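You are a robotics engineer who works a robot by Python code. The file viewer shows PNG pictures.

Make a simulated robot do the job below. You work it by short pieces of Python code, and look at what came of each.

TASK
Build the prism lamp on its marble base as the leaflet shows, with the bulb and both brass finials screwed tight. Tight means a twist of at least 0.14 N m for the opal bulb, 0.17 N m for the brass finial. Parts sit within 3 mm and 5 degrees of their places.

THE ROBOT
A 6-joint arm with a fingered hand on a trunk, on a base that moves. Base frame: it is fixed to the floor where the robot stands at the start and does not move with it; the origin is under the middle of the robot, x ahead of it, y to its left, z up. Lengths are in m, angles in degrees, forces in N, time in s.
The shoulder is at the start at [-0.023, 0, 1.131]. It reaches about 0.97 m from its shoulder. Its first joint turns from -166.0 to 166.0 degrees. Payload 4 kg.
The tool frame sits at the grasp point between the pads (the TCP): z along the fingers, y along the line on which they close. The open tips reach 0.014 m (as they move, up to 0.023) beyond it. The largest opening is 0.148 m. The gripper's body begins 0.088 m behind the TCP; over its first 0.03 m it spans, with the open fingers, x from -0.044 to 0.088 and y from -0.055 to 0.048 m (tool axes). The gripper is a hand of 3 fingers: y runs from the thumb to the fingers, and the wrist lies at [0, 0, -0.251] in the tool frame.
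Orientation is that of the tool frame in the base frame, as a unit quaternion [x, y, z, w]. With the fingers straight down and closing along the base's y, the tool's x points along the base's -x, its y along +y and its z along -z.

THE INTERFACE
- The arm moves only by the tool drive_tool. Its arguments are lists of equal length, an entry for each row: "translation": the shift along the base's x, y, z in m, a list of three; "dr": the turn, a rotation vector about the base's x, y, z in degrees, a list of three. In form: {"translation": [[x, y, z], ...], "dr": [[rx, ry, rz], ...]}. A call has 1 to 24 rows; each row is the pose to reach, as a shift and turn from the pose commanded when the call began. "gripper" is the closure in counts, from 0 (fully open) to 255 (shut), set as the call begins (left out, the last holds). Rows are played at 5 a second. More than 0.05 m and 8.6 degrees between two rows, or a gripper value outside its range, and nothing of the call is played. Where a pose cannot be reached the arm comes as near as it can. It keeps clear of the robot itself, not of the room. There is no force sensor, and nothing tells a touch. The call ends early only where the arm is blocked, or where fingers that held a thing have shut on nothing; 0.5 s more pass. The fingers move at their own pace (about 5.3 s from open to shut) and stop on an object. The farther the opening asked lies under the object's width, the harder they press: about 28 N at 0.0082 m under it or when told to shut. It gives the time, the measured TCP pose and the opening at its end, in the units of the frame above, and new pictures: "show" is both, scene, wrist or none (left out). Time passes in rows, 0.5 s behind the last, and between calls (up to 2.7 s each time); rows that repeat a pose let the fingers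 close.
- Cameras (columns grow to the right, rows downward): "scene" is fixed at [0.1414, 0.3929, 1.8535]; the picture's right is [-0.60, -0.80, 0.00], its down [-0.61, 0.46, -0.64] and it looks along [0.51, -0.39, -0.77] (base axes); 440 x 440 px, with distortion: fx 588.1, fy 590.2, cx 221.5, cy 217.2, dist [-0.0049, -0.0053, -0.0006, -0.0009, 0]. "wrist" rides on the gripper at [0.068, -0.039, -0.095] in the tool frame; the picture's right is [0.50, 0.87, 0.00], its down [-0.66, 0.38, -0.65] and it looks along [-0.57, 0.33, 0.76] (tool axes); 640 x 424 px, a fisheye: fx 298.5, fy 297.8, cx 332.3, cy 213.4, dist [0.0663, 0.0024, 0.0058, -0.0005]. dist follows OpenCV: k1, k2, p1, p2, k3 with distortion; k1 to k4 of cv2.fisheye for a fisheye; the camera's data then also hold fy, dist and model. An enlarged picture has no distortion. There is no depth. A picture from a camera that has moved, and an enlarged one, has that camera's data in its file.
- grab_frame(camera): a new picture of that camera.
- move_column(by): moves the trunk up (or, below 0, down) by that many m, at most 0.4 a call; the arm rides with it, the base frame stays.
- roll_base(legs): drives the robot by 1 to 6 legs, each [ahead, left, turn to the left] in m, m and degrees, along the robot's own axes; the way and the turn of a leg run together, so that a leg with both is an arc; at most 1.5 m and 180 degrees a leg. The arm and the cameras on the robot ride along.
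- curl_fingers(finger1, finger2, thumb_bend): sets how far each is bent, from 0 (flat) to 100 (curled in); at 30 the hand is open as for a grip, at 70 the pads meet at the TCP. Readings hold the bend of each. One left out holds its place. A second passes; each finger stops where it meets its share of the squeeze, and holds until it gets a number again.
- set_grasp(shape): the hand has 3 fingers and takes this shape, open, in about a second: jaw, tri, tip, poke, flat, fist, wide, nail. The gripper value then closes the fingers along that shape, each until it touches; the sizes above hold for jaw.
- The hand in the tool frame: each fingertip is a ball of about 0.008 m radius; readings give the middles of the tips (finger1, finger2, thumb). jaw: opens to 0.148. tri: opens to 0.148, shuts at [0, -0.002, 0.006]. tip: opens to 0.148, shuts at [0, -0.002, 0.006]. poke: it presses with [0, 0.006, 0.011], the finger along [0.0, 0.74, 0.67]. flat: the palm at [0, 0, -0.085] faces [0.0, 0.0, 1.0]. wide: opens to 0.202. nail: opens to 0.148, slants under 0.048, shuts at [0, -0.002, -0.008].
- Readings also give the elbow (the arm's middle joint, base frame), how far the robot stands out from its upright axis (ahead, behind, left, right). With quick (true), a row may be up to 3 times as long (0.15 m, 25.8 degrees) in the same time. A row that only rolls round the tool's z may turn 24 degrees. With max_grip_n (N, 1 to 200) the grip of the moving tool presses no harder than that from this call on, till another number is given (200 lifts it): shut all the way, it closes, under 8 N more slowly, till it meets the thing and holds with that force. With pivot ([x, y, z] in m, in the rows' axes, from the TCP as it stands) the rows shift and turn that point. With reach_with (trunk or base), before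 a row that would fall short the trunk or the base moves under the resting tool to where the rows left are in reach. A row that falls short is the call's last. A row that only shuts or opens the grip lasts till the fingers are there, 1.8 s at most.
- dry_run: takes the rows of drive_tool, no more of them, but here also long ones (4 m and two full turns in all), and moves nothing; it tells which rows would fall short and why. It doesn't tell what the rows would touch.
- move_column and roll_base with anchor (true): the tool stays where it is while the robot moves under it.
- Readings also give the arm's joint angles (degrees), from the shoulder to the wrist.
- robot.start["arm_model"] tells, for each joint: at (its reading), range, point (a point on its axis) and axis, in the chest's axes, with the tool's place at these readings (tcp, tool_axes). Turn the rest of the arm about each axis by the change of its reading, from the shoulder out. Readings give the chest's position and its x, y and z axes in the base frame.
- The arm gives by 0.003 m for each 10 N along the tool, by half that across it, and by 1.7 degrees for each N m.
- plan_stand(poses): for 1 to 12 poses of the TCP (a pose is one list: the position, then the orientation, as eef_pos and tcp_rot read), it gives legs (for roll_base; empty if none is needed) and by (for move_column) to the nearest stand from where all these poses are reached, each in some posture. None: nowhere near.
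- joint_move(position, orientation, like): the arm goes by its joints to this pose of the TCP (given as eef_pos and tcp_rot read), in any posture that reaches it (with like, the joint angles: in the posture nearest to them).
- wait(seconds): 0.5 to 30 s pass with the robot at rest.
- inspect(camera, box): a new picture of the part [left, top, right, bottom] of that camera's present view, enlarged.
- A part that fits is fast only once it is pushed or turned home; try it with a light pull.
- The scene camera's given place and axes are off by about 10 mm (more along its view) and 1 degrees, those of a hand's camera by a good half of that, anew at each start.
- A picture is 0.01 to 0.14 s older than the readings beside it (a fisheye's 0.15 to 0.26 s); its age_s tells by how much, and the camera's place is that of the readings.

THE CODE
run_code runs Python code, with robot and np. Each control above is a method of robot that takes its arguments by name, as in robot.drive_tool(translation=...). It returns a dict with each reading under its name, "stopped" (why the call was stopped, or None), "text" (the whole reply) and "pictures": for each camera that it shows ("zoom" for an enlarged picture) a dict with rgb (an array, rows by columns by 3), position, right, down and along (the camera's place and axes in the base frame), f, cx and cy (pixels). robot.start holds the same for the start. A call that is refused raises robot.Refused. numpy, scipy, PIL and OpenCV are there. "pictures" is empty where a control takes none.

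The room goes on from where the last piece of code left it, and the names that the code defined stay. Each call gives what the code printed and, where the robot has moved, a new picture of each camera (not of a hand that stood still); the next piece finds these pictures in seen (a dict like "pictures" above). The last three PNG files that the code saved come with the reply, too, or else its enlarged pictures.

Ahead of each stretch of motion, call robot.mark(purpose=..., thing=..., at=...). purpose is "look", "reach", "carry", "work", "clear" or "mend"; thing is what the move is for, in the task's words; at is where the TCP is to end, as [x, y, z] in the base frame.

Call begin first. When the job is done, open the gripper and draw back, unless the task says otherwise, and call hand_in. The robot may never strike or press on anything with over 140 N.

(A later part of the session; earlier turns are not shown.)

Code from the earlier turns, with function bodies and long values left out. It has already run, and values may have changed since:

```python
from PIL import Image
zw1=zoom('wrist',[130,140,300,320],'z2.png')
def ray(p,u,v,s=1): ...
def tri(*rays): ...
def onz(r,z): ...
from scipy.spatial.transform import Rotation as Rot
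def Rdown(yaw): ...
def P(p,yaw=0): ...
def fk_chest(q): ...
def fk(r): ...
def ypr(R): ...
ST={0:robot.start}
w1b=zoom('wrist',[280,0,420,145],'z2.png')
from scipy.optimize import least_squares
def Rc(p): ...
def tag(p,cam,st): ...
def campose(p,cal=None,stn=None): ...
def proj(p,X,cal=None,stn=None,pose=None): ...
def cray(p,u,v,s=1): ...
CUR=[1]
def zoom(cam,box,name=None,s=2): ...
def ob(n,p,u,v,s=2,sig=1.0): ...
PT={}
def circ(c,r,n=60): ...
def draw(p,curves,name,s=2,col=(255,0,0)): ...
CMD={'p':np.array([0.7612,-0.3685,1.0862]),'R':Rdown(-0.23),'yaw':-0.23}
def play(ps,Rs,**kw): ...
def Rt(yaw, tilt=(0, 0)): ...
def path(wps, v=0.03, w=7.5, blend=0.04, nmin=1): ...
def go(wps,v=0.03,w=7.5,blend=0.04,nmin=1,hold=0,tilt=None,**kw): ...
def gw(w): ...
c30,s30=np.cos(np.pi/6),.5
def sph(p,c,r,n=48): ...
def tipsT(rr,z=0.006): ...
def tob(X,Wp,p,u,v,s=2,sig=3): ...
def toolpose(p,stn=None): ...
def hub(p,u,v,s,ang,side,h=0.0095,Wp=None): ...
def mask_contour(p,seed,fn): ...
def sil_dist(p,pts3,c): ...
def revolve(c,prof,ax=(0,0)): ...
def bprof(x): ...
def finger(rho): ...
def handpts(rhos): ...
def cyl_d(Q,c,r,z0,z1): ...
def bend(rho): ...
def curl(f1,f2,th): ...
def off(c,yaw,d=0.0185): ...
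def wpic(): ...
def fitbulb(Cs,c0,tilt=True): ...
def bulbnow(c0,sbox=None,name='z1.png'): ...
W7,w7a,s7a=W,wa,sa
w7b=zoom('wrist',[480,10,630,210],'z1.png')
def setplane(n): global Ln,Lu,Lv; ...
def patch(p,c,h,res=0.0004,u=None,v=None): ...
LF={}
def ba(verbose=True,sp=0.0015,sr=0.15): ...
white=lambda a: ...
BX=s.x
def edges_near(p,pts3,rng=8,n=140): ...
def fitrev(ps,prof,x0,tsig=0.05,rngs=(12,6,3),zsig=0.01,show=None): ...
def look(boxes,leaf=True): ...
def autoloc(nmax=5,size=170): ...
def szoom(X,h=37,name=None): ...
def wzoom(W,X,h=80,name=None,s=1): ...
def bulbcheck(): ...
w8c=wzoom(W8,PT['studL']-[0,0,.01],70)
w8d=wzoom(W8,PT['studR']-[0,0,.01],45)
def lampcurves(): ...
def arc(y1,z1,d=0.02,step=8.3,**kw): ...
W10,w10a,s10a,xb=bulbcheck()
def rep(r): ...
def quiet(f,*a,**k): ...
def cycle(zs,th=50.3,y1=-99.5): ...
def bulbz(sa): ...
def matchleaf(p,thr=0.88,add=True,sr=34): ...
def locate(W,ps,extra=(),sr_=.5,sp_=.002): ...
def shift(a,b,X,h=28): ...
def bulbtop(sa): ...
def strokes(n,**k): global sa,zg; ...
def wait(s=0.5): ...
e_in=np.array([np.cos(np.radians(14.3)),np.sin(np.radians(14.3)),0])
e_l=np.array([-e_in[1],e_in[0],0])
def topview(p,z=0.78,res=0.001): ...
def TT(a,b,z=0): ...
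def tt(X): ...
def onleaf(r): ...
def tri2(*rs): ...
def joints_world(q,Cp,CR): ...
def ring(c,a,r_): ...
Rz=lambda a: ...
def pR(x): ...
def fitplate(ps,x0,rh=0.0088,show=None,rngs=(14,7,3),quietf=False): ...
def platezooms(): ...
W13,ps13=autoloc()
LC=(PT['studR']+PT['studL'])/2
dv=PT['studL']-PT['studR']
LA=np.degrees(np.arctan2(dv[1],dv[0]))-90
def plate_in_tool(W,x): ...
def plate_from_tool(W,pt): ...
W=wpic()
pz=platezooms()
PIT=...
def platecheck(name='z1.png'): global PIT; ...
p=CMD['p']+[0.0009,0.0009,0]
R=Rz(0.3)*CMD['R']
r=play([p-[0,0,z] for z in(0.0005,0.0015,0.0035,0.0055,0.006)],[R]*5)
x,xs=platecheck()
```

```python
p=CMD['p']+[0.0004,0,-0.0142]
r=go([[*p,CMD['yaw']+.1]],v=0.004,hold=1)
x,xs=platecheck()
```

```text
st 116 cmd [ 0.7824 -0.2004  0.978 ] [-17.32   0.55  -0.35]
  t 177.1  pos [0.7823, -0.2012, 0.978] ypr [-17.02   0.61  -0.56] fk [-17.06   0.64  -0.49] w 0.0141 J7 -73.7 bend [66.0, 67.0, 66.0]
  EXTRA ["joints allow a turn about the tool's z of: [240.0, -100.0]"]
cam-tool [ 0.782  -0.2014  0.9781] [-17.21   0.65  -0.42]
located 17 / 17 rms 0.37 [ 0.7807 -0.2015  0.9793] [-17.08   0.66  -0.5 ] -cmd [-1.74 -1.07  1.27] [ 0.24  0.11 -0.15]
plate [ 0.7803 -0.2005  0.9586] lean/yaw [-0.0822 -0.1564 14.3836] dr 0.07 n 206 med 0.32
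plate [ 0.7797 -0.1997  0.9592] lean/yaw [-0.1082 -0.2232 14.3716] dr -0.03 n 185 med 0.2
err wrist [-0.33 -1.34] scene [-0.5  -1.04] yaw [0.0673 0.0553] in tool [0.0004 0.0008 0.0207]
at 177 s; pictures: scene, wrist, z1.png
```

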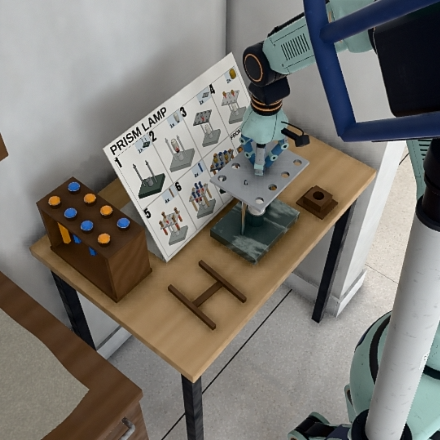

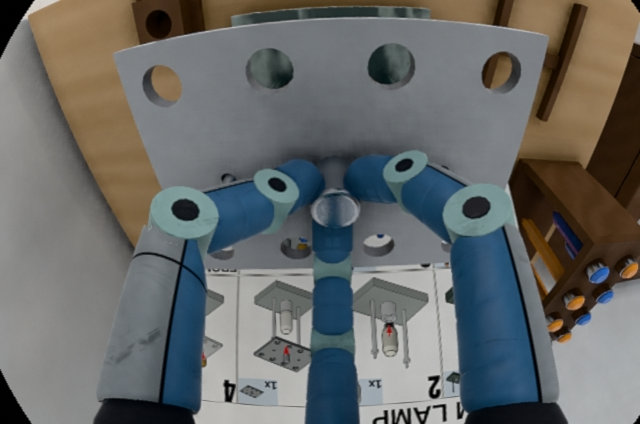

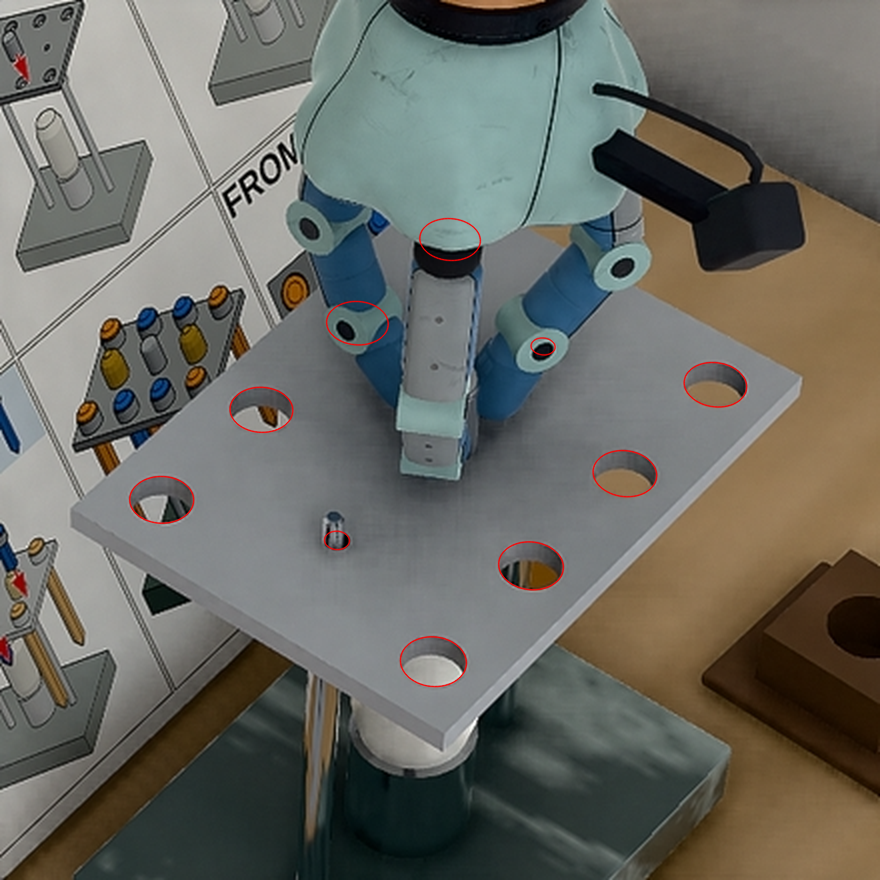

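```python
def fprof(x): return [(0,x[3]),(x[4],x[3]),(x[5],x[6]),(x[7],0.0045)]
xf=np.array([0.8545,-0.3211,0.7672,0.0115,0.012,0.018,0.009,0.0208]);x0=xf.copy();fp=[w1b,zw1,w7a,s10a]
for rg in (8,4,2):
    Cs=[(p,edges_near(p,revolve(xf[:3],fprof(xf)),rg)) for p in fp]
    s=least_squares(lambda y:np.concatenate([sil_dist(p,revolve(y[:3],fprof(y)),c) for p,c in Cs]+[(y-x0)/0.002]),xf,x_scale=1e-3,loss='cauchy');xf=s.x
print(xf,np.median(np.abs(s.fun)));FP=fprof(xf)
ims=[]
for p in (zw1,w7a,s10a):
    draw(p,[circ(xf[:3]+[0,0,z],r_) for z,r_ in FP],'t.jpg',4);u,v=(proj(p,xf[:3]+[0,0,.01])[0]*4).astype(int);ims.append(np.array(Image.open('t.jpg'))[v-180:v+180,u-180:u+180])
Image.fromarray(np.hstack(ims)).save('z1.png')
# clearance model
FC={}
def handmodel(w):
    k=round(w,4)
    if k not in FC:
        H=handpts([w/2+.008]*3);H[:,:2]*=1.03;Q=[np.c_[H,np.full(len(H),.0095)]];Q[0][[44,89,134],3]=.008;Q[0][[43,88,133],3]=.008
        for z,r_ in((-.09,.047),(-.105,.047),(-.12,.046),(-.135,.04),(-.15,.032),(-.165,.031),(-.18,.031)): Q.append(np.c_[circ([0,0,z],r_-.005,25),np.full(25,.005)])
        Q.append([[.085*c30,-.085*.5,-.103,.017],[.07*c30,-.035,-.112,.012],[.055*c30,-.0275,-.12,.012]]);FC[k]=np.vstack(Q)
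    return FC[k]
def ik(p,R,q0,Cp,CR):
    def f(x):
        q=np.insert(x,2,0);a,b=fk_chest(q);return np.r_[Cp+CR@a-p,.3*Rot.from_matrix(CR@b@R.as_matrix().T).as_rotvec()]
    s=least_squares(f,np.delete(q0,2),max_nfev=30);return np.insert(s.x,2,0),np.linalg.norm(s.fun)
def boxpts(c,ax,h,n):
    g=np.stack(np.meshgrid(*[np.linspace(-a,a,k) for a,k in zip(h,n)]),-1).reshape(-1,3);return c+g@np.array(ax)
def armmodel(q,Cp,CR):
    J,p,R=joints_world(q,Cp,CR);w,a=J[5];z=R[:,2];fa=J[4][1]
    Q=[boxpts(p-.205*z,[a,np.cross(z,a),z],(.033,.033,.022),(5,5,4))]+[ring(w+s*a,a,.036) for s in(-.045,-.02,0,.02,.045)]+[boxpts(w-.17*fa,[a,np.cross(fa,a),fa],(.04,.04,.15),(6,6,24))]
    Q=np.vstack(Q);return np.c_[Q,np.zeros(len(Q))]
ez=np.array([0,0,1.]);TA=np.array([e_in,e_l,ez])
rk=Rz(-1.48).apply(TA)
lv=np.sin(np.radians(30))*e_in+np.cos(np.radians(30))*ez
OB={'wall':(TT(1.196,-.3,1),TA,(.1,2,1)),'wallR':(TT(1,-.861,1),TA,(.42,.1,1)),'table':(TT(.824,-.37,.667),TA,(.25,.37,.1003)),
'rack':(TT(.9214,-.0926,.844),rk,(.1096,.05,.077)),'heads':(TT(.92,-.0926,.93),rk,(.088,.038,.01)),
'leaflet':(TT(.8775,-.389,.8958),np.array([lv,e_l,np.cross(lv,e_l)]),(.15,.209,.003)),
'plate':(np.r_[LC[:2],.955],TA,(.066,.088,.004)),'knob':(np.r_[LC[:2],.972],TA,(.009,.009,.013)),'marble':(np.r_[LC[:2],.779],TA,(.065,.087,.012)),'stand':(np.r_[BX[:2],.779],TA,(.04,.04,.012))}
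def boxd(Q,b):
    d=np.abs((Q[:,:3]-b[0])@b[1].T)-b[2];return (np.linalg.norm(np.maximum(d,0),axis=1)+np.minimum(d.max(1),0)-Q[:,3]).min()
def clearance(ps,Rs,w,chest=None,q0=None,extra=None,lim=0.03):
    rr=ST[CUR[0]];Cp,CR=(np.array(rr['chest position']),np.array(rr['chest axes']).T) if chest is None else chest;q=np.array(rr['joint angles']) if q0 is None else q0;best={};em=0
    for i,(p,R) in enumerate(zip(ps,Rs)):
        q,e=ik(np.array(p),R,q,Cp,CR);em=max(em,e);H=handmodel(w).copy();parts={'hand':H,'arm':armmodel(q,Cp,CR)}
        if extra is not None: parts['held']=E=extra.copy();E[:,:3]=R.apply(E[:,:3])+p
        H[:,:3]=R.apply(H[:,:3])+p
        for pn,Q in parts.items():
            for n,b in OB.items():
                d=boxd(Q,b)
                if d<best.get((pn,n),(lim,))[0]: best[(pn,n)]=(d,i)
    print('clear mm',{k[0]+'-'+k[1]:(round(float(v[0])*1e3,1),v[1]) for k,v in best.items()},'q',np.round(q,1),'ikerr',round(em,4));return q
def chk(wps,w,tilt=(0,0),extra=None,**k):
    rows=path(wps,**k);print(len(rows),'rows');return clearance(rows[:,:3],[Rt(y,tilt) for y in rows[:,3]],w,extra=extra)
F1=xf[:3].copy();f=F1+[0.0015,0,0];o=f-0.025*e_l;p=CMD['p']
wp=[[p[0],p[1],1.02,-15],[o[0],o[1],1.02,14.3],[o[0],o[1],0.83,14.3],[f[0],f[1],0.808,14.3]]
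chk(wp,0.04,v=0.026,blend=[.02,.04,.02])
```

```text
[ 0.8543 -0.321   0.7611  0.0119  0.0184  0.025   0.0074  0.0208] 0.41331862451153967
18 rows
clear mm {'hand-plate': (10.8, 17), 'hand-knob': (7.0, 0), 'hand-table': (26.7, 17), 'hand-leaflet': (27.4, 17), 'hand-marble': (27.3, 17)} q [  11.9   47.5    0.    89.9    2.6   35.5 -118.4] ikerr 0.0
at 177 s; pictures: z1.png
```

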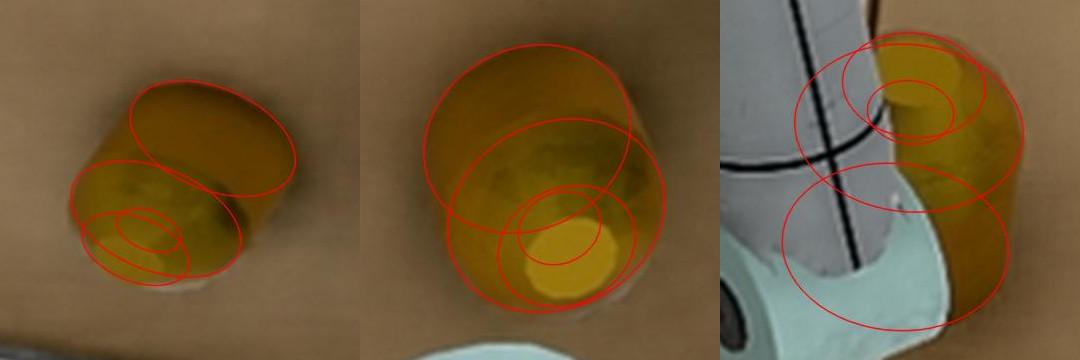

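```python
FP=[(0,.0119),(.0184,.0119),(.025,.0074),(.0268,.0048)];OB['table']=(TT(.824,-.37,.661),TA,(.25,.37,.1))
def go(wps,v=0.03,w=7.5,blend=0.04,nmin=1,hold=0,pre=0,tilt=None,**kw):
    rows=path(wps,v,w,blend,nmin); t0=ypr(CMD['R'])[1:]; t1=t0 if tilt is None else np.array(tilt,float)
    n=len(rows); ts=[t0+(t1-t0)*(i+1)/n for i in range(n)]+[t1]*hold; rows=list(rows)+[rows[-1]]*hold
    ps=[CMD['p']]*pre+[x[:3] for x in rows];Rs=[CMD['R']]*pre+[Rt(x[3],t) for x,t in zip(rows,ts)]
    assert len(ps)<=24,len(ps)
    dry=kw.get('dry',False);r=play(ps,Rs,**kw)
    if not dry: CMD['yaw']=rows[-1][3]
    if not dry and r['stopped']: raise RuntimeError(r['text'])
    return r
wp=[[p[0],p[1],1.02,-15],[o[0],o[1],1.02,14.3],[o[0],o[1],0.835,14.3],[f[0],f[1],0.808,14.3],[f[0],f[1],0.7785,14.3]]
chk(wp,0.04,v=0.026,blend=[.02,.04,.02,.005])
robot.mark(purpose='reach',thing='brass finial',at=[f[0],f[1],0.7785])
r=go(wp,v=0.026,blend=[.02,.04,.02,.005],pre=1,hold=1,tilt=(0,0),gripper=gw(0.04))
W15,ps15=autoloc();w15=wzoom(W15,F1+[0,0,.013],55)
x=fitrev([w15],FP,np.r_[F1,0,0],tsig=.002,zsig=.001,show=['z1.png']);R_,o_=toolpose(W15);print('fin - tool',x[:3]-o_)
```

```text
19 rows
clear mm {'hand-plate': (11.7, 16), 'hand-knob': (7.0, 0), 'hand-leaflet': (12.6, 18), 'hand-marble': (17.8, 18), 'hand-table': (3.5, 18), 'hand-stand': (25.4, 18), 'arm-plate': (4.7, 18)} q [  11.8   51.     0.    88.8    2.7   33.2 -118.5] ikerr 0.0
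st 117 cmd [ 0.8558 -0.321   0.7785] [14.3  0.   0. ]
  t 182.3  pos [0.8561, -0.32, 0.7796] ypr [14.25  0.03 -0.23] fk [14.21 -0.06 -0.14] w 0.0403 J7 -118.7 bend [59.0, 59.0, 59.0]
  EXTRA ["joints allow a turn about the tool's z of: [290.0, -50.0]"]
cam-tool [ 0.8554 -0.3187  0.7784] [14.19  0.13 -0.21]
few matches 3
fit [ 0.8537 -0.3219  0.7573] lean [ 0.0458 -0.0383] med 0.37
fin - tool [-0.0017 -0.0032 -0.0211]
at 182 s; pictures: scene, wrist, z1.png
```

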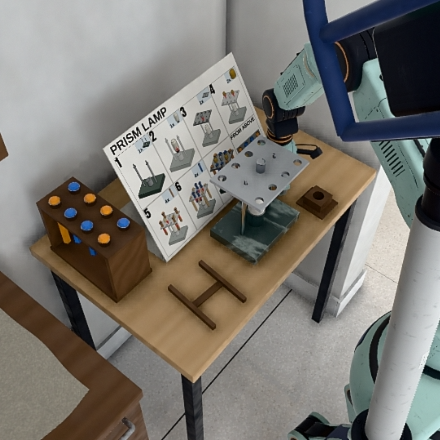

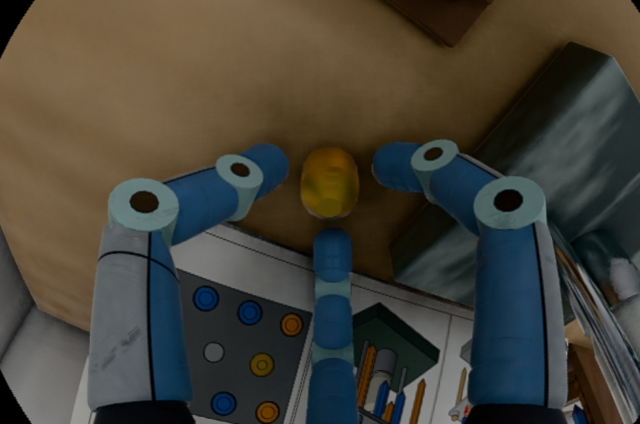

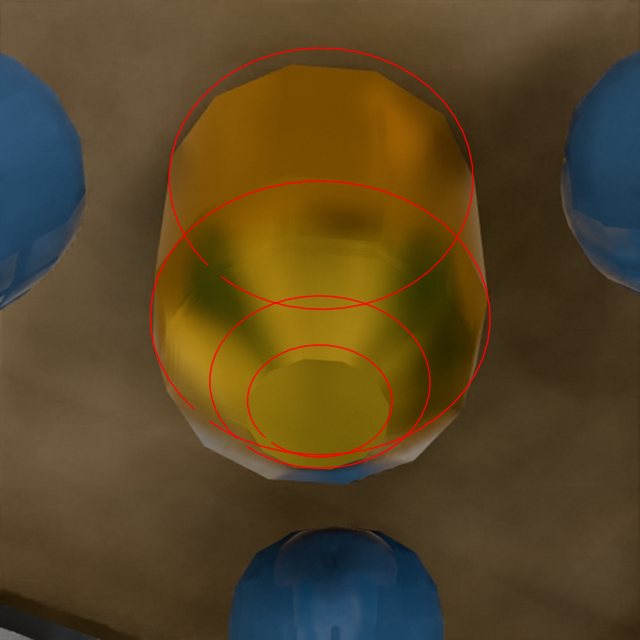

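```python
ps=[zoom('wrist',[150,230,340,424]),zoom('wrist',[320,270,490,424])];locate(W15,ps+ps15,extra=[('fin',w15,np.array([320.,413]),2)])
def fprof(x): return [(0,x[3]),(x[4],x[3]),(x[5],x[6]),(0.0268,0.0048)]
xf=np.array([0.8543,-0.321,0.761,0.0118,0.016,0.024,0.009]);x0=xf.copy();fp=[w15,w1b,zw1,w7a,s10a]
for rg in (12,6,4,3):
    Cs=[(p,edges_near(p,revolve(xf[:3],fprof(xf)),rg if p is w15 else 3)) for p in fp]
    s=least_squares(lambda y:np.concatenate([sil_dist(p,revolve(y[:3],fprof(y)),c)/(3 if p is w15 else 1) for p,c in Cs]+[(y-x0)/0.002]),xf,x_scale=1e-3,loss='cauchy');xf=s.x
print(xf,np.median(np.abs(s.fun)));FP=fprof(xf)
draw(w15,[circ(xf[:3]+[0,0,z],r_) for z,r_ in FP],'z1.png',1);R_,o_=toolpose(W15);print(xf[:3]-o_)
```

```text
located 8 / 8 rms 0.72 [ 0.8546 -0.3195  0.7839] [14.32 -0.28 -0.23] -cmd [-1.15  1.54  5.4 ] [ 0.02 -0.28 -0.23]
[ 0.8549 -0.3209  0.7611  0.0123  0.0151  0.0212  0.011 ] 0.4477113616622811
[ 0.0002 -0.0015 -0.0228]
at 182 s; pictures: z1.png
```

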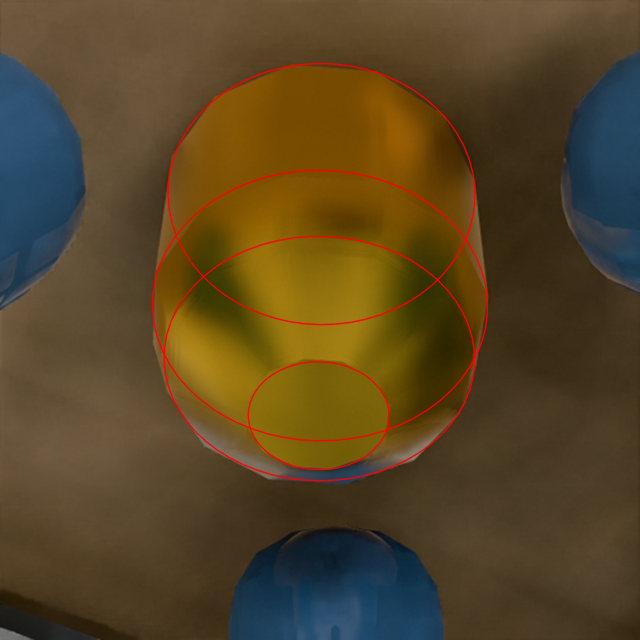

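```python
cs=[PT[k][None] for k in PT]+[np.array([PT[k] for k in('baseFL','baseFR','baseBR','baseBL')])]
draw(W15,cs,'z1.png');wq=wzoom(W15,PT['baseFR'],50);draw(wq,cs,'z2.png',1)
sq=zoom('scene',[215,90,325,200]);draw(sq,[PT[k][None] for k in LF if k in PT],'z3.png');print([m[0] for m in W15['ms']])
xs=fitplate([sq],np.r_[LC[:2],.959,0,0,np.radians(LA)],rh=.00905,rngs=(6,3))
```

```text
['L47', 'L42', 'L45', 'L42', 'L45', 'L47', 'L47', 'fin']
plate [ 0.7796 -0.1996  0.9593] lean/yaw [-0.035  -0.2173 14.3567] dr -0.02 n 265 med 0.21
at 182 s; pictures: z1.png, z2.png, z3.png
```

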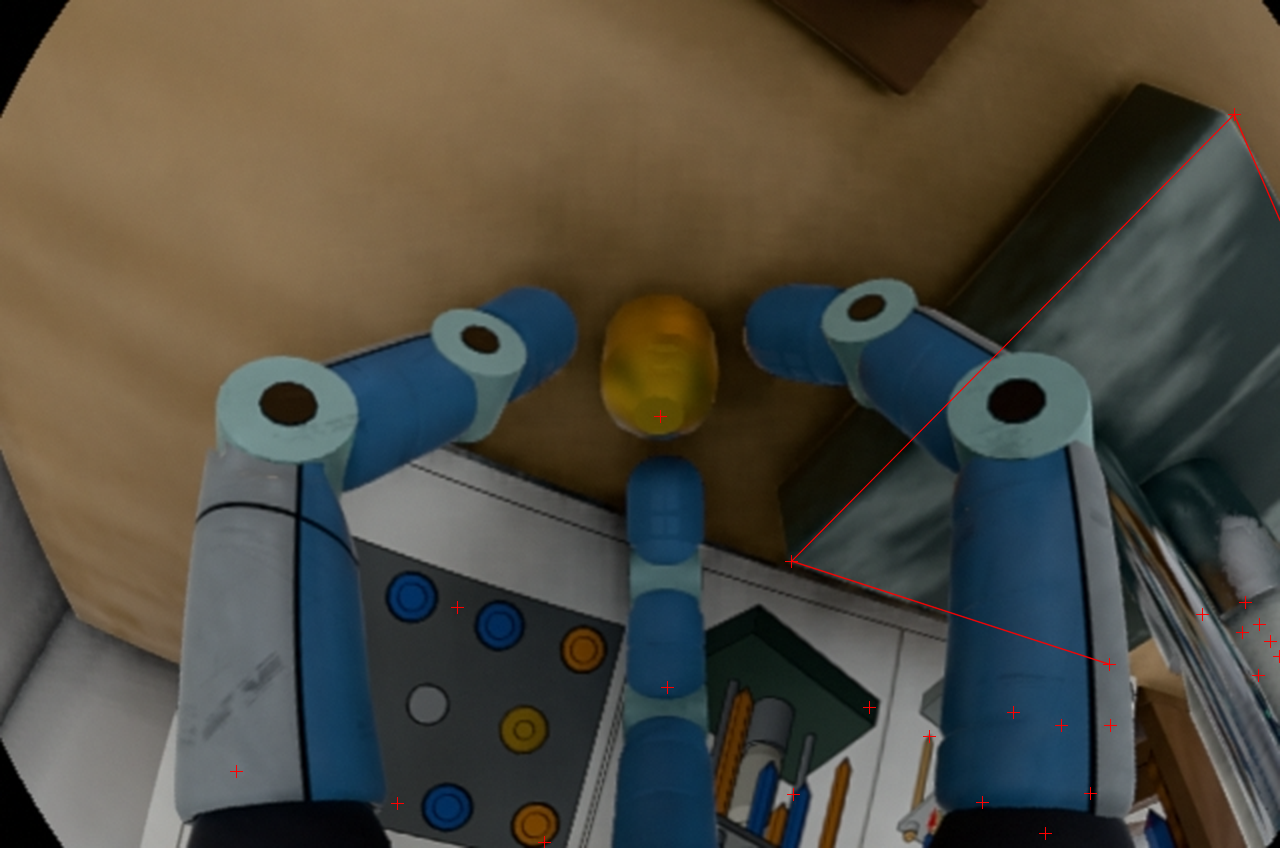

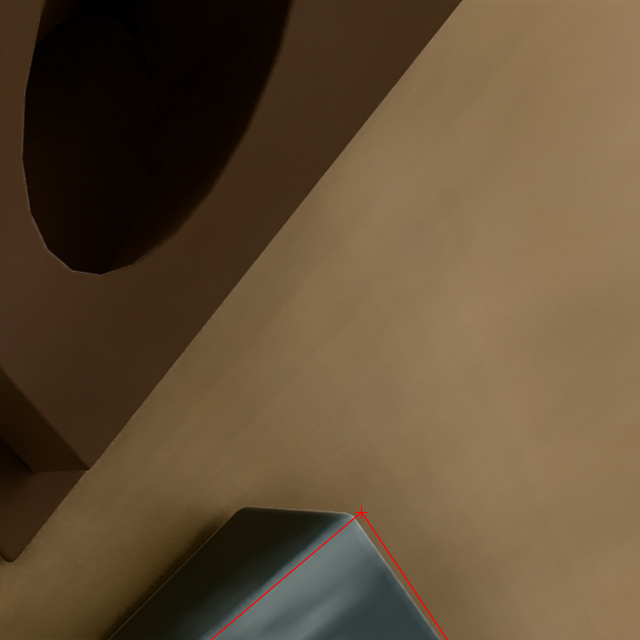

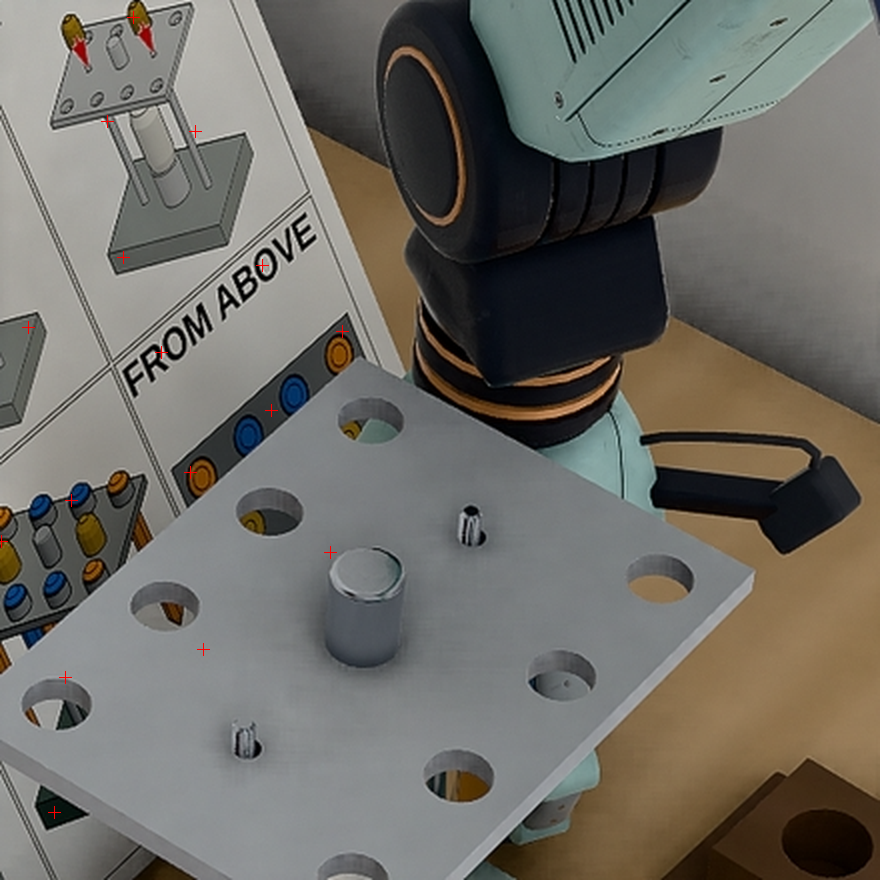

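```python
FP=[(0,.0122),(.0151,.0122),(.0212,.0108),(.0268,.0048)]
p=CMD['p']+[0.0002,-0.0015,-0.0045]
r=play([CMD['p']*.4+p*.6,p,p],[CMD['R']]*3,gripper=255,max_grip_n=20);print(r['fingertips'])
def fintool(W,x): R_,o_=toolpose(W);return R_.T@(x[:3]-o_),R_.T@np.r_[x[3:],1]
def finfrom(W,ft): R_,o_=toolpose(W);a=R_@ft[1];return np.r_[R_@ft[0]+o_,a[:2]/a[2]]
W=wpic();w=zoom('wrist',[275,130,385,240])
x=fitrev([w],FP,finfrom(W,(np.array([0,0,.0183]),np.array([0,0,-1.]))),tsig=.03,zsig=.002,rngs=(16,8,4),show=['z1.png']);FT=fintool(W,x);print(FT[0],np.degrees(FT[1][:2]))
```

```text
st 118 cmd [ 0.856  -0.3225  0.774 ] [14.3  0.   0. ]
  t 183.4  pos [0.8554, -0.3231, 0.7756] ypr [14.25 -0.1  -0.13] fk [14.19 -0.17 -0.03] w 0.0173 J7 -118.8 bend [64.0, 64.0, 66.0]
  EXTRA ["joints allow a turn about the tool's z of: [290.0, -50.0]"]
[[0.016, 0.0108, 0.0069], [-0.0166, 0.0095, 0.0071], [-0.0004, -0.017, 0.0076]]
cam-tool [ 0.8554 -0.3208  0.7757] [14.23 -0.14  0.06]
fit [ 0.8563 -0.3205  0.7616] lean [-2.6227 -1.4767] med 0.73
[-0.0009  0.0001  0.0141] [ 2.78   -0.8784]
at 183 s; pictures: scene, wrist, z1.png
```

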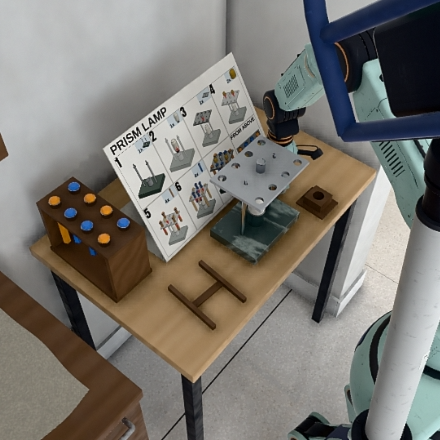

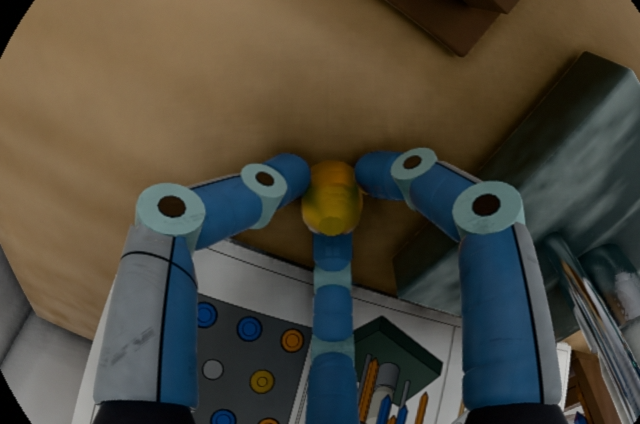

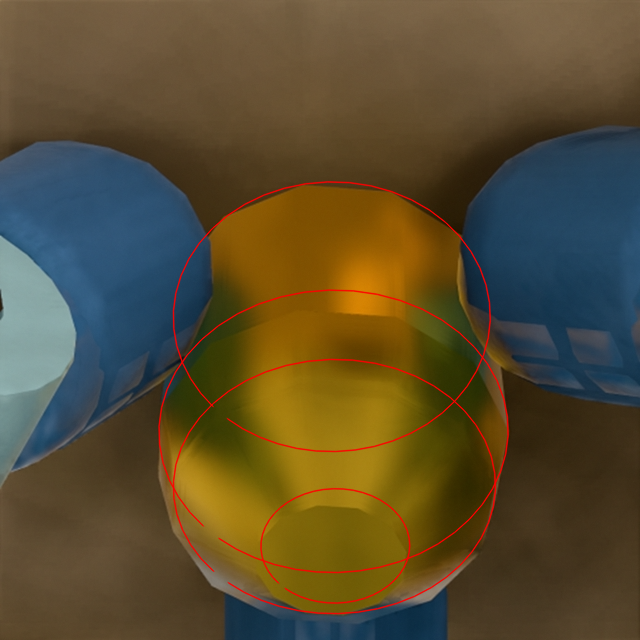

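```python
SR=np.r_[PT['studR'][:2],0.9683];SL=np.r_[PT['studL'][:2],0.9683]
p=CMD['p'];o=p-0.025*e_l;t=SR+[0.0012,0,0]
wp=[[p[0],p[1],0.80,14.3],[o[0],o[1],0.835,14.3],[o[0],o[1],1.02,14.3],[t[0],t[1],1.02,46],[t[0],t[1],0.987,46]]
chk(wp,0.021,v=0.024,blend=[.005,.02,.04,.02])
robot.mark(purpose='carry',thing='brass finial',at=[t[0],t[1],0.98])
r=go(wp,v=0.024,blend=[.005,.02,.04,.02],hold=1)
def fincheck(S,rngs=(10,5,3),loc=True):
    global FT
    W=autoloc()[0] if loc else wpic();w=zoom('wrist',[270,130,395,250]);x0=finfrom(W,FT);s=szoom(x0[:3]+[0,0,.015])
    x=fitrev([w,s],FP,x0,tsig=.03,zsig=.002,rngs=rngs,show=['z1.png','z2.png']);FT=fintool(W,x);print('in tool',FT[0],np.degrees(FT[1][:2]),'bottom-stud mm',np.round((x[:3]-S)*1e3,2));return W,w,s,x
FT=(np.array([0,0,.0138]),np.array([0,0,-1.]))
W16,w16,s16,x=fincheck(SR)
```

```text
18 rows
clear mm {'hand-table': (8.4, 0), 'hand-leaflet': (21.6, 0), 'hand-plate': (14.0, 17), 'hand-marble': (24.3, 0), 'arm-plate': (9.1, 0), 'hand-knob': (8.6, 17)} q [   5.2   20.6    0.   105.3    0.9   46.9 -142. ] ikerr 0.0
st 119 cmd [ 0.7941 -0.2473  0.987 ] [46.  0.  0.]
  t 187.6  pos [0.7935, -0.2469, 0.9848] ypr [46.05 -0.06 -0.15] fk [46.05 -0.19 -0.16] w 0.0206 J7 -142.5 bend [66.0, 65.0, 65.0]
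  EXTRA ["joints allow a turn about the tool's z of: [310.0, -30.0]"]
cam-tool [ 0.7915 -0.2454  0.984 ] [46.01 -0.16 -0.18]
located 31 / 31 rms 0.38 [ 0.7909 -0.2481  0.9855] [45.97 -0.21 -0.11] -cmd [-3.27 -0.83 -1.55] [-0.03 -0.21 -0.11]
fit [ 0.7918 -0.2467  0.9714] lean [-0.3433 -2.0191] med 0.72
in tool [-0.0017  0.0004  0.0141] [ 1.4643 -1.2279] bottom-stud mm [-1.11  0.65  3.05]
at 188 s; pictures: scene, wrist, z1.png, z2.png
```

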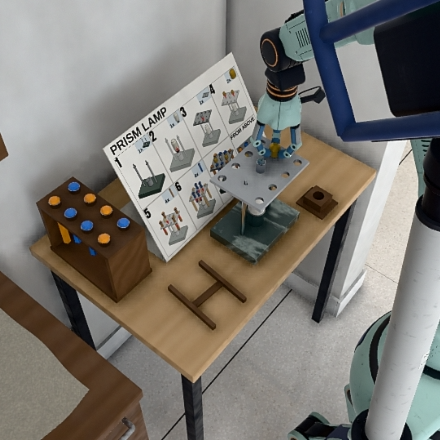

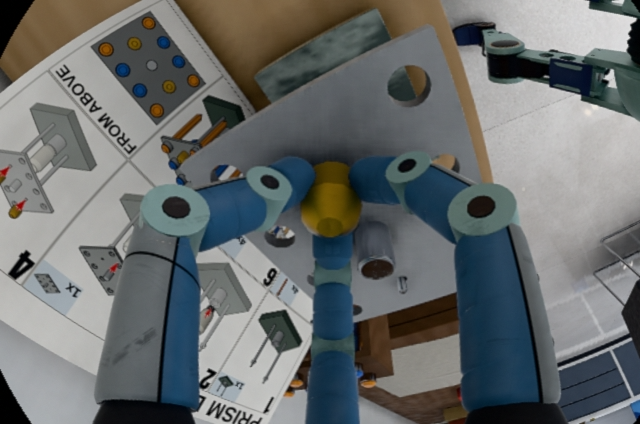

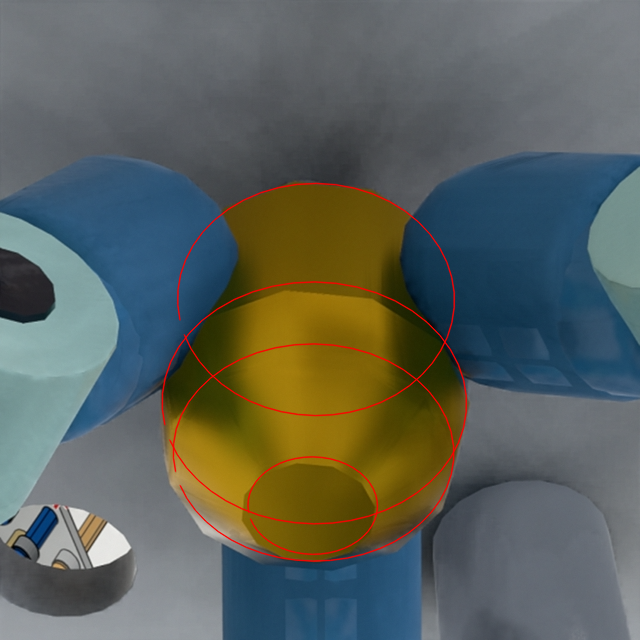

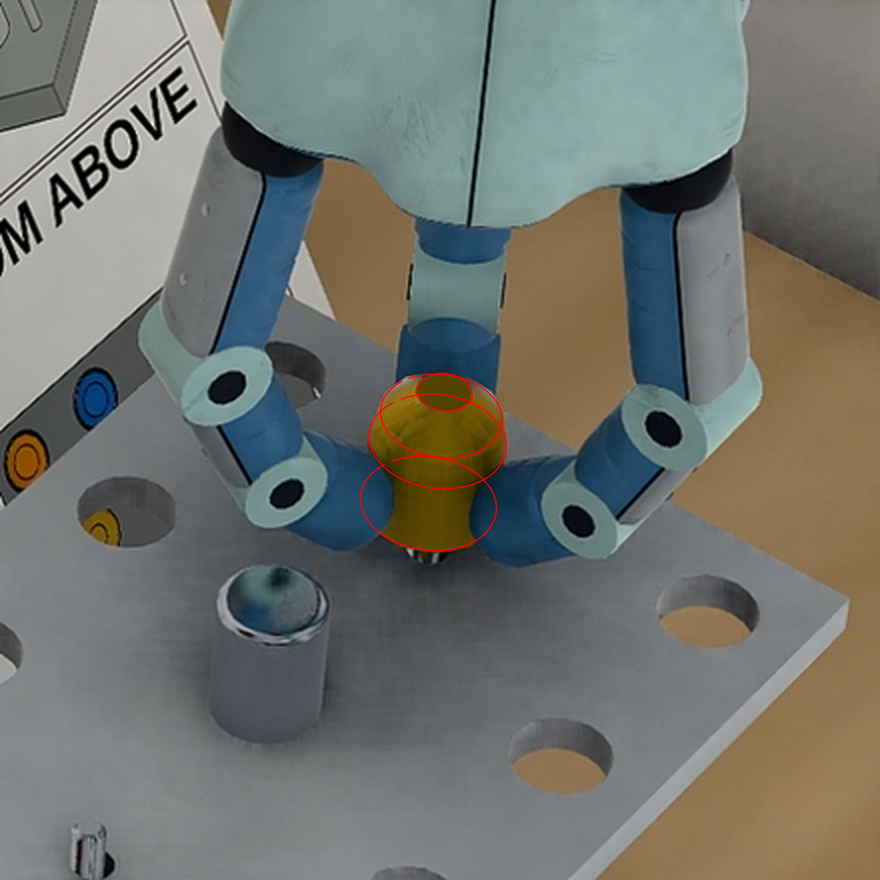

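```python
def enh(p,name,s=2,g=1.7):
    a=np.clip(p['rgb'].astype(float)*g,0,255).astype(np.uint8);Image.fromarray(a).resize((a.shape[1]*s,a.shape[0]*s),Image.LANCZOS).save(name)
w16b=zoom('wrist',[286,153,376,243]);enh(w16b,'z1.png');print(w16b['f'],w16['f'])
s16b=szoom(x[:3]+[0,0,.008],15);enh(s16b,'z2.png');print(s16b['f'],s16['f'])
enh(w15,'z3.png')
```

```text
2088.2 1478.3
8634.9 3495.8
at 188 s; pictures: z1.png, z2.png, z3.png
```

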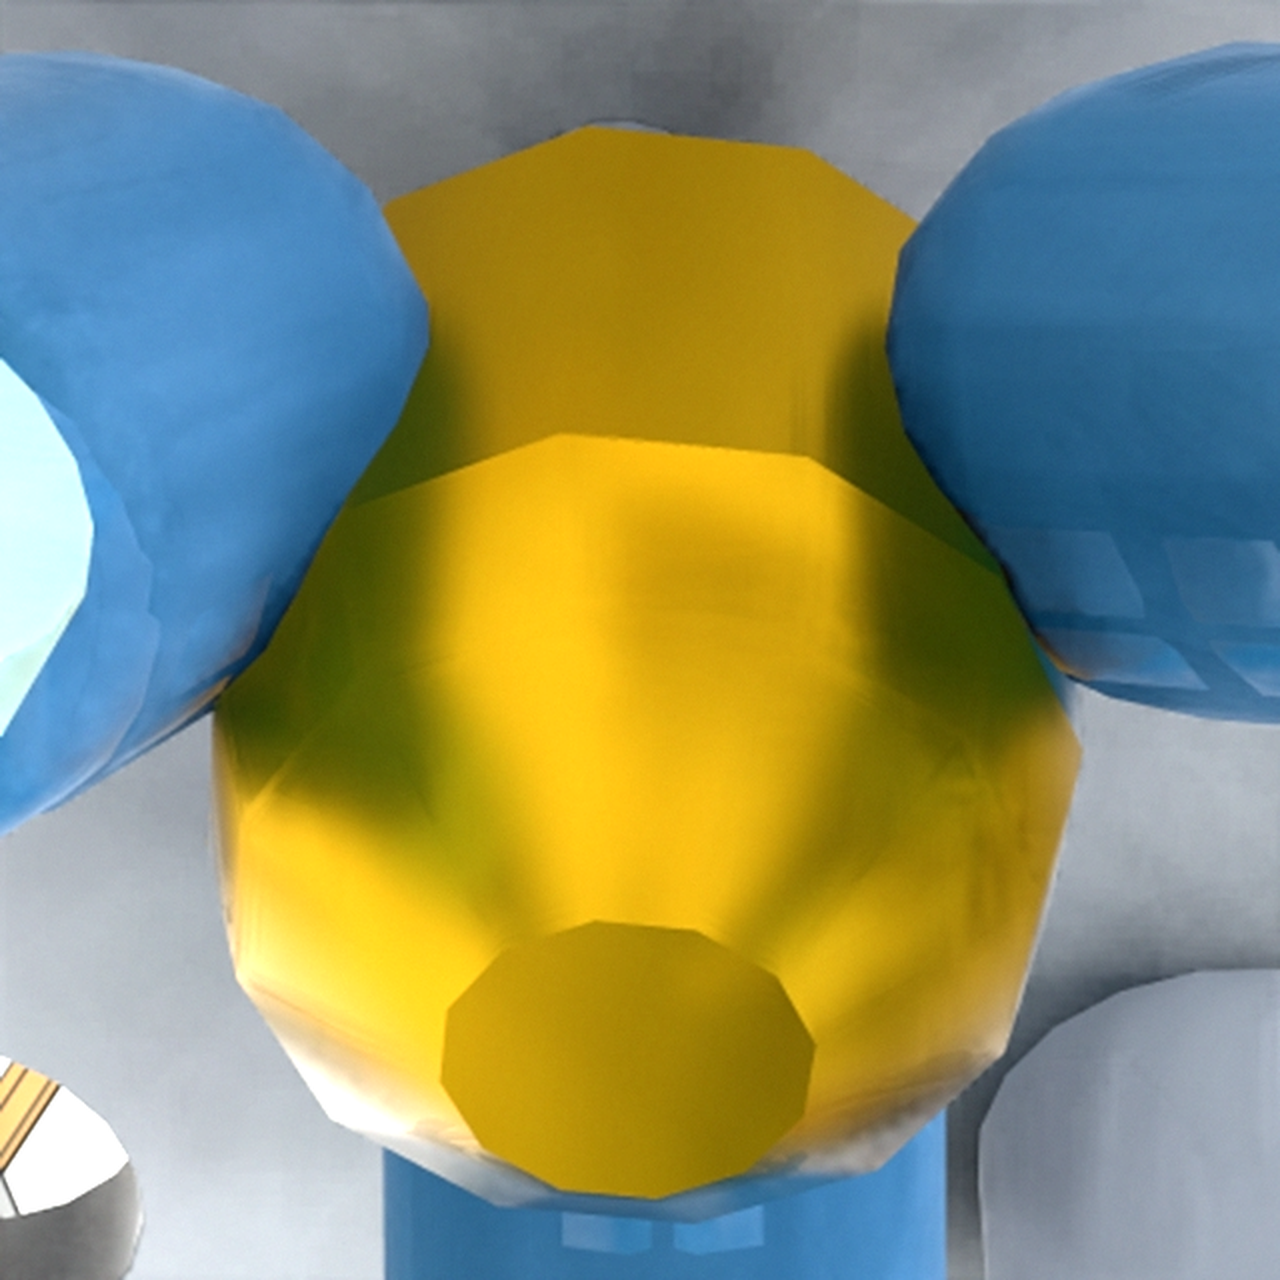

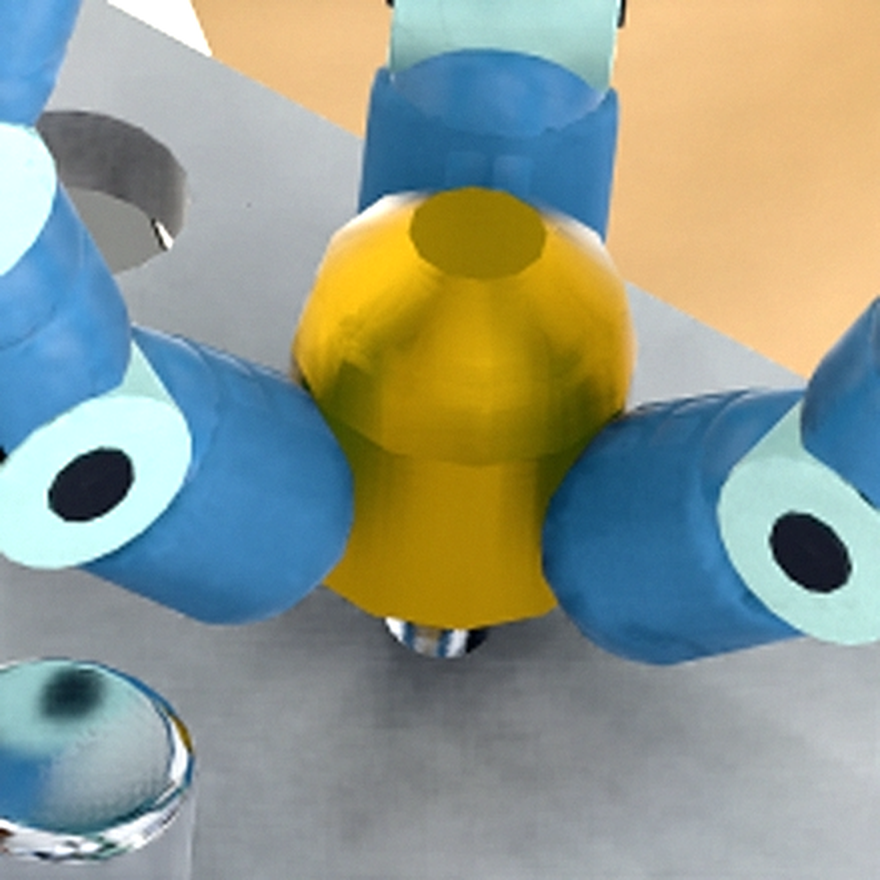

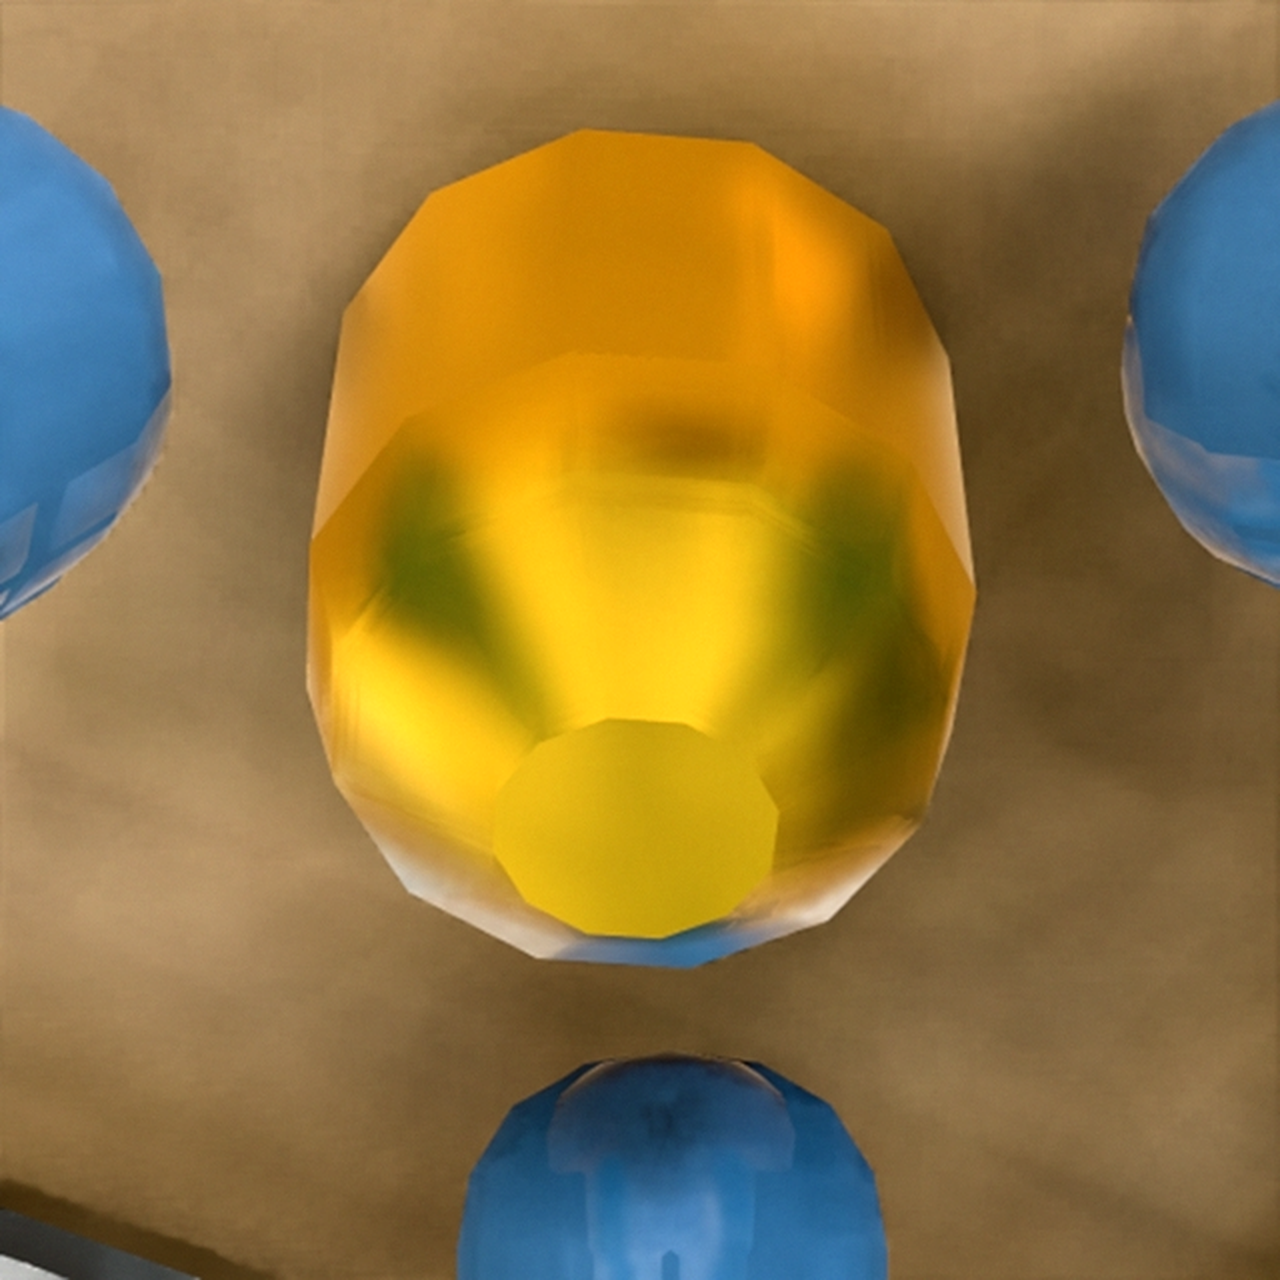

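```python
V15={(0,-2):(343,315),(0,-1):(433,192),(0,0):(585,129),(0,1):(752,143),(0,2):(887,229),(0,3):(948,358),(1,-2):(312,542),(1,-3):(306,688),(1,3):(976,592),(1,0):(578,353),
(2,-3):(333,778),(2,-4):(408,890),(2,-5):(538,958),(2,6):(694,968),(2,5):(830,921),(2,4):(922,823),(3,0):(611,718),(3,1):(690,723),(3,2):(754,760),(3,3):(778,812),(3,4):(772,870),(3,6):(660,939),(3,-5):(588,935),(3,-1):(540,742)}
V16={(0,0):(584,127),(0,1):(810,151),(1,0):(560,433),(1,1):(808,457),(1,3):(1081,750),(2,-3):(237,975),(2,-4):(332,1120),(2,-5):(497,1204),(2,6):(698,1222),(2,5):(880,1170),(2,4):(1004,1053),
(3,0):(594,920),(3,1):(698,930),(3,2):(783,978),(3,3):(816,1046),(3,4):(804,1116),(3,6):(655,1199),(3,-5):(558,1190),(3,-4):(478,1146),(3,-3):(440,1080),(3,-2):(446,1009)}
def vtx(x,sh,i,k):
    z=[0,sh[1],sh[2],sh[3]][i];r_=[sh[0],sh[0],sh[4],sh[5]][i];a=-np.radians(30*k);return pR(x).apply([r_*np.cos(a),r_*np.sin(a),z])+x[:3]
h2=lambda uv:(np.array(uv)+.5)/2-.5
def res(y):
    a,b,sh=y[:6],y[6:12],y[12:]
    o=[proj(w15,vtx(a,sh,*k))[0]-h2(v) for k,v in V15.items()]+[proj(w16b,vtx(b,sh,*k))[0]-h2(v) for k,v in V16.items()]
    o.append(proj(s16b,pR(b).apply([0,0,sh[3]])+b[:3])[0]-h2((478,232)))
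    U=proj(s16b,np.array([vtx(b,sh,0,k) for k in range(12)]))
    for v in((383,617),(468,629),(551,611)): d=U-h2(v);o.append(d[np.linalg.norm(d,axis=1).argmin()])
    return np.concatenate(o+[a[3:5]/.003])
y0=np.r_[0.8549,-0.3209,0.7611,0,0,np.radians(234),x[:3],0,0,np.radians(266),.0122,.016,.022,.0268,.0108,.0048]
s=least_squares(res,y0,x_scale=1e-3,loss='soft_l1');print(np.std(s.fun),s.x[:3],s.x[6:9],np.degrees(s.x[9:12]),s.x[12:]);FS=s.x[12:];xF=s.x[6:12]
FP=[(0,FS[0]*.98),(FS[1],FS[0]*.98),(FS[2],FS[4]*.98),(FS[3],FS[5]*.98)]
FT=fintool(W16,xF[:5]);print(FT[0],np.degrees(FT[1][:2]),(xF[:3]-SR)*1e3)
# stud R from its close views
print(tri(cray(w8d,288,456),cray(w7b,765,1208,2),cray(sq,470,511,2)),tri(cray(w8c,353,466),cray(sq,243,724,2),cray(s10a,303,220,2)))
```

```text
1.2357805667127277 [ 0.8555 -0.3205  0.7601] [ 0.7915 -0.2469  0.9715] [  1.3902  -0.8842 264.5301] [0.0125 0.0158 0.0219 0.0269 0.0111 0.005 ]
[-0.0013  0.0005  0.0139] [-0.5565 -1.6855] [-1.4547  0.4579  3.2131]
(array([ 0.7931, -0.2473,  0.9681]), [np.float64(0.0002473828286968402), np.float64(0.00024229293148700864), np.float64(5.584267903668073e-06)]) (array([ 0.7685, -0.1508,  0.9682]), [np.float64(4.096264496277858e-05), np.float64(0.00030903316718583636), np.float64(0.00028198600049158954)])
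at 188 s; pictures: none, as the robot has not moved
```

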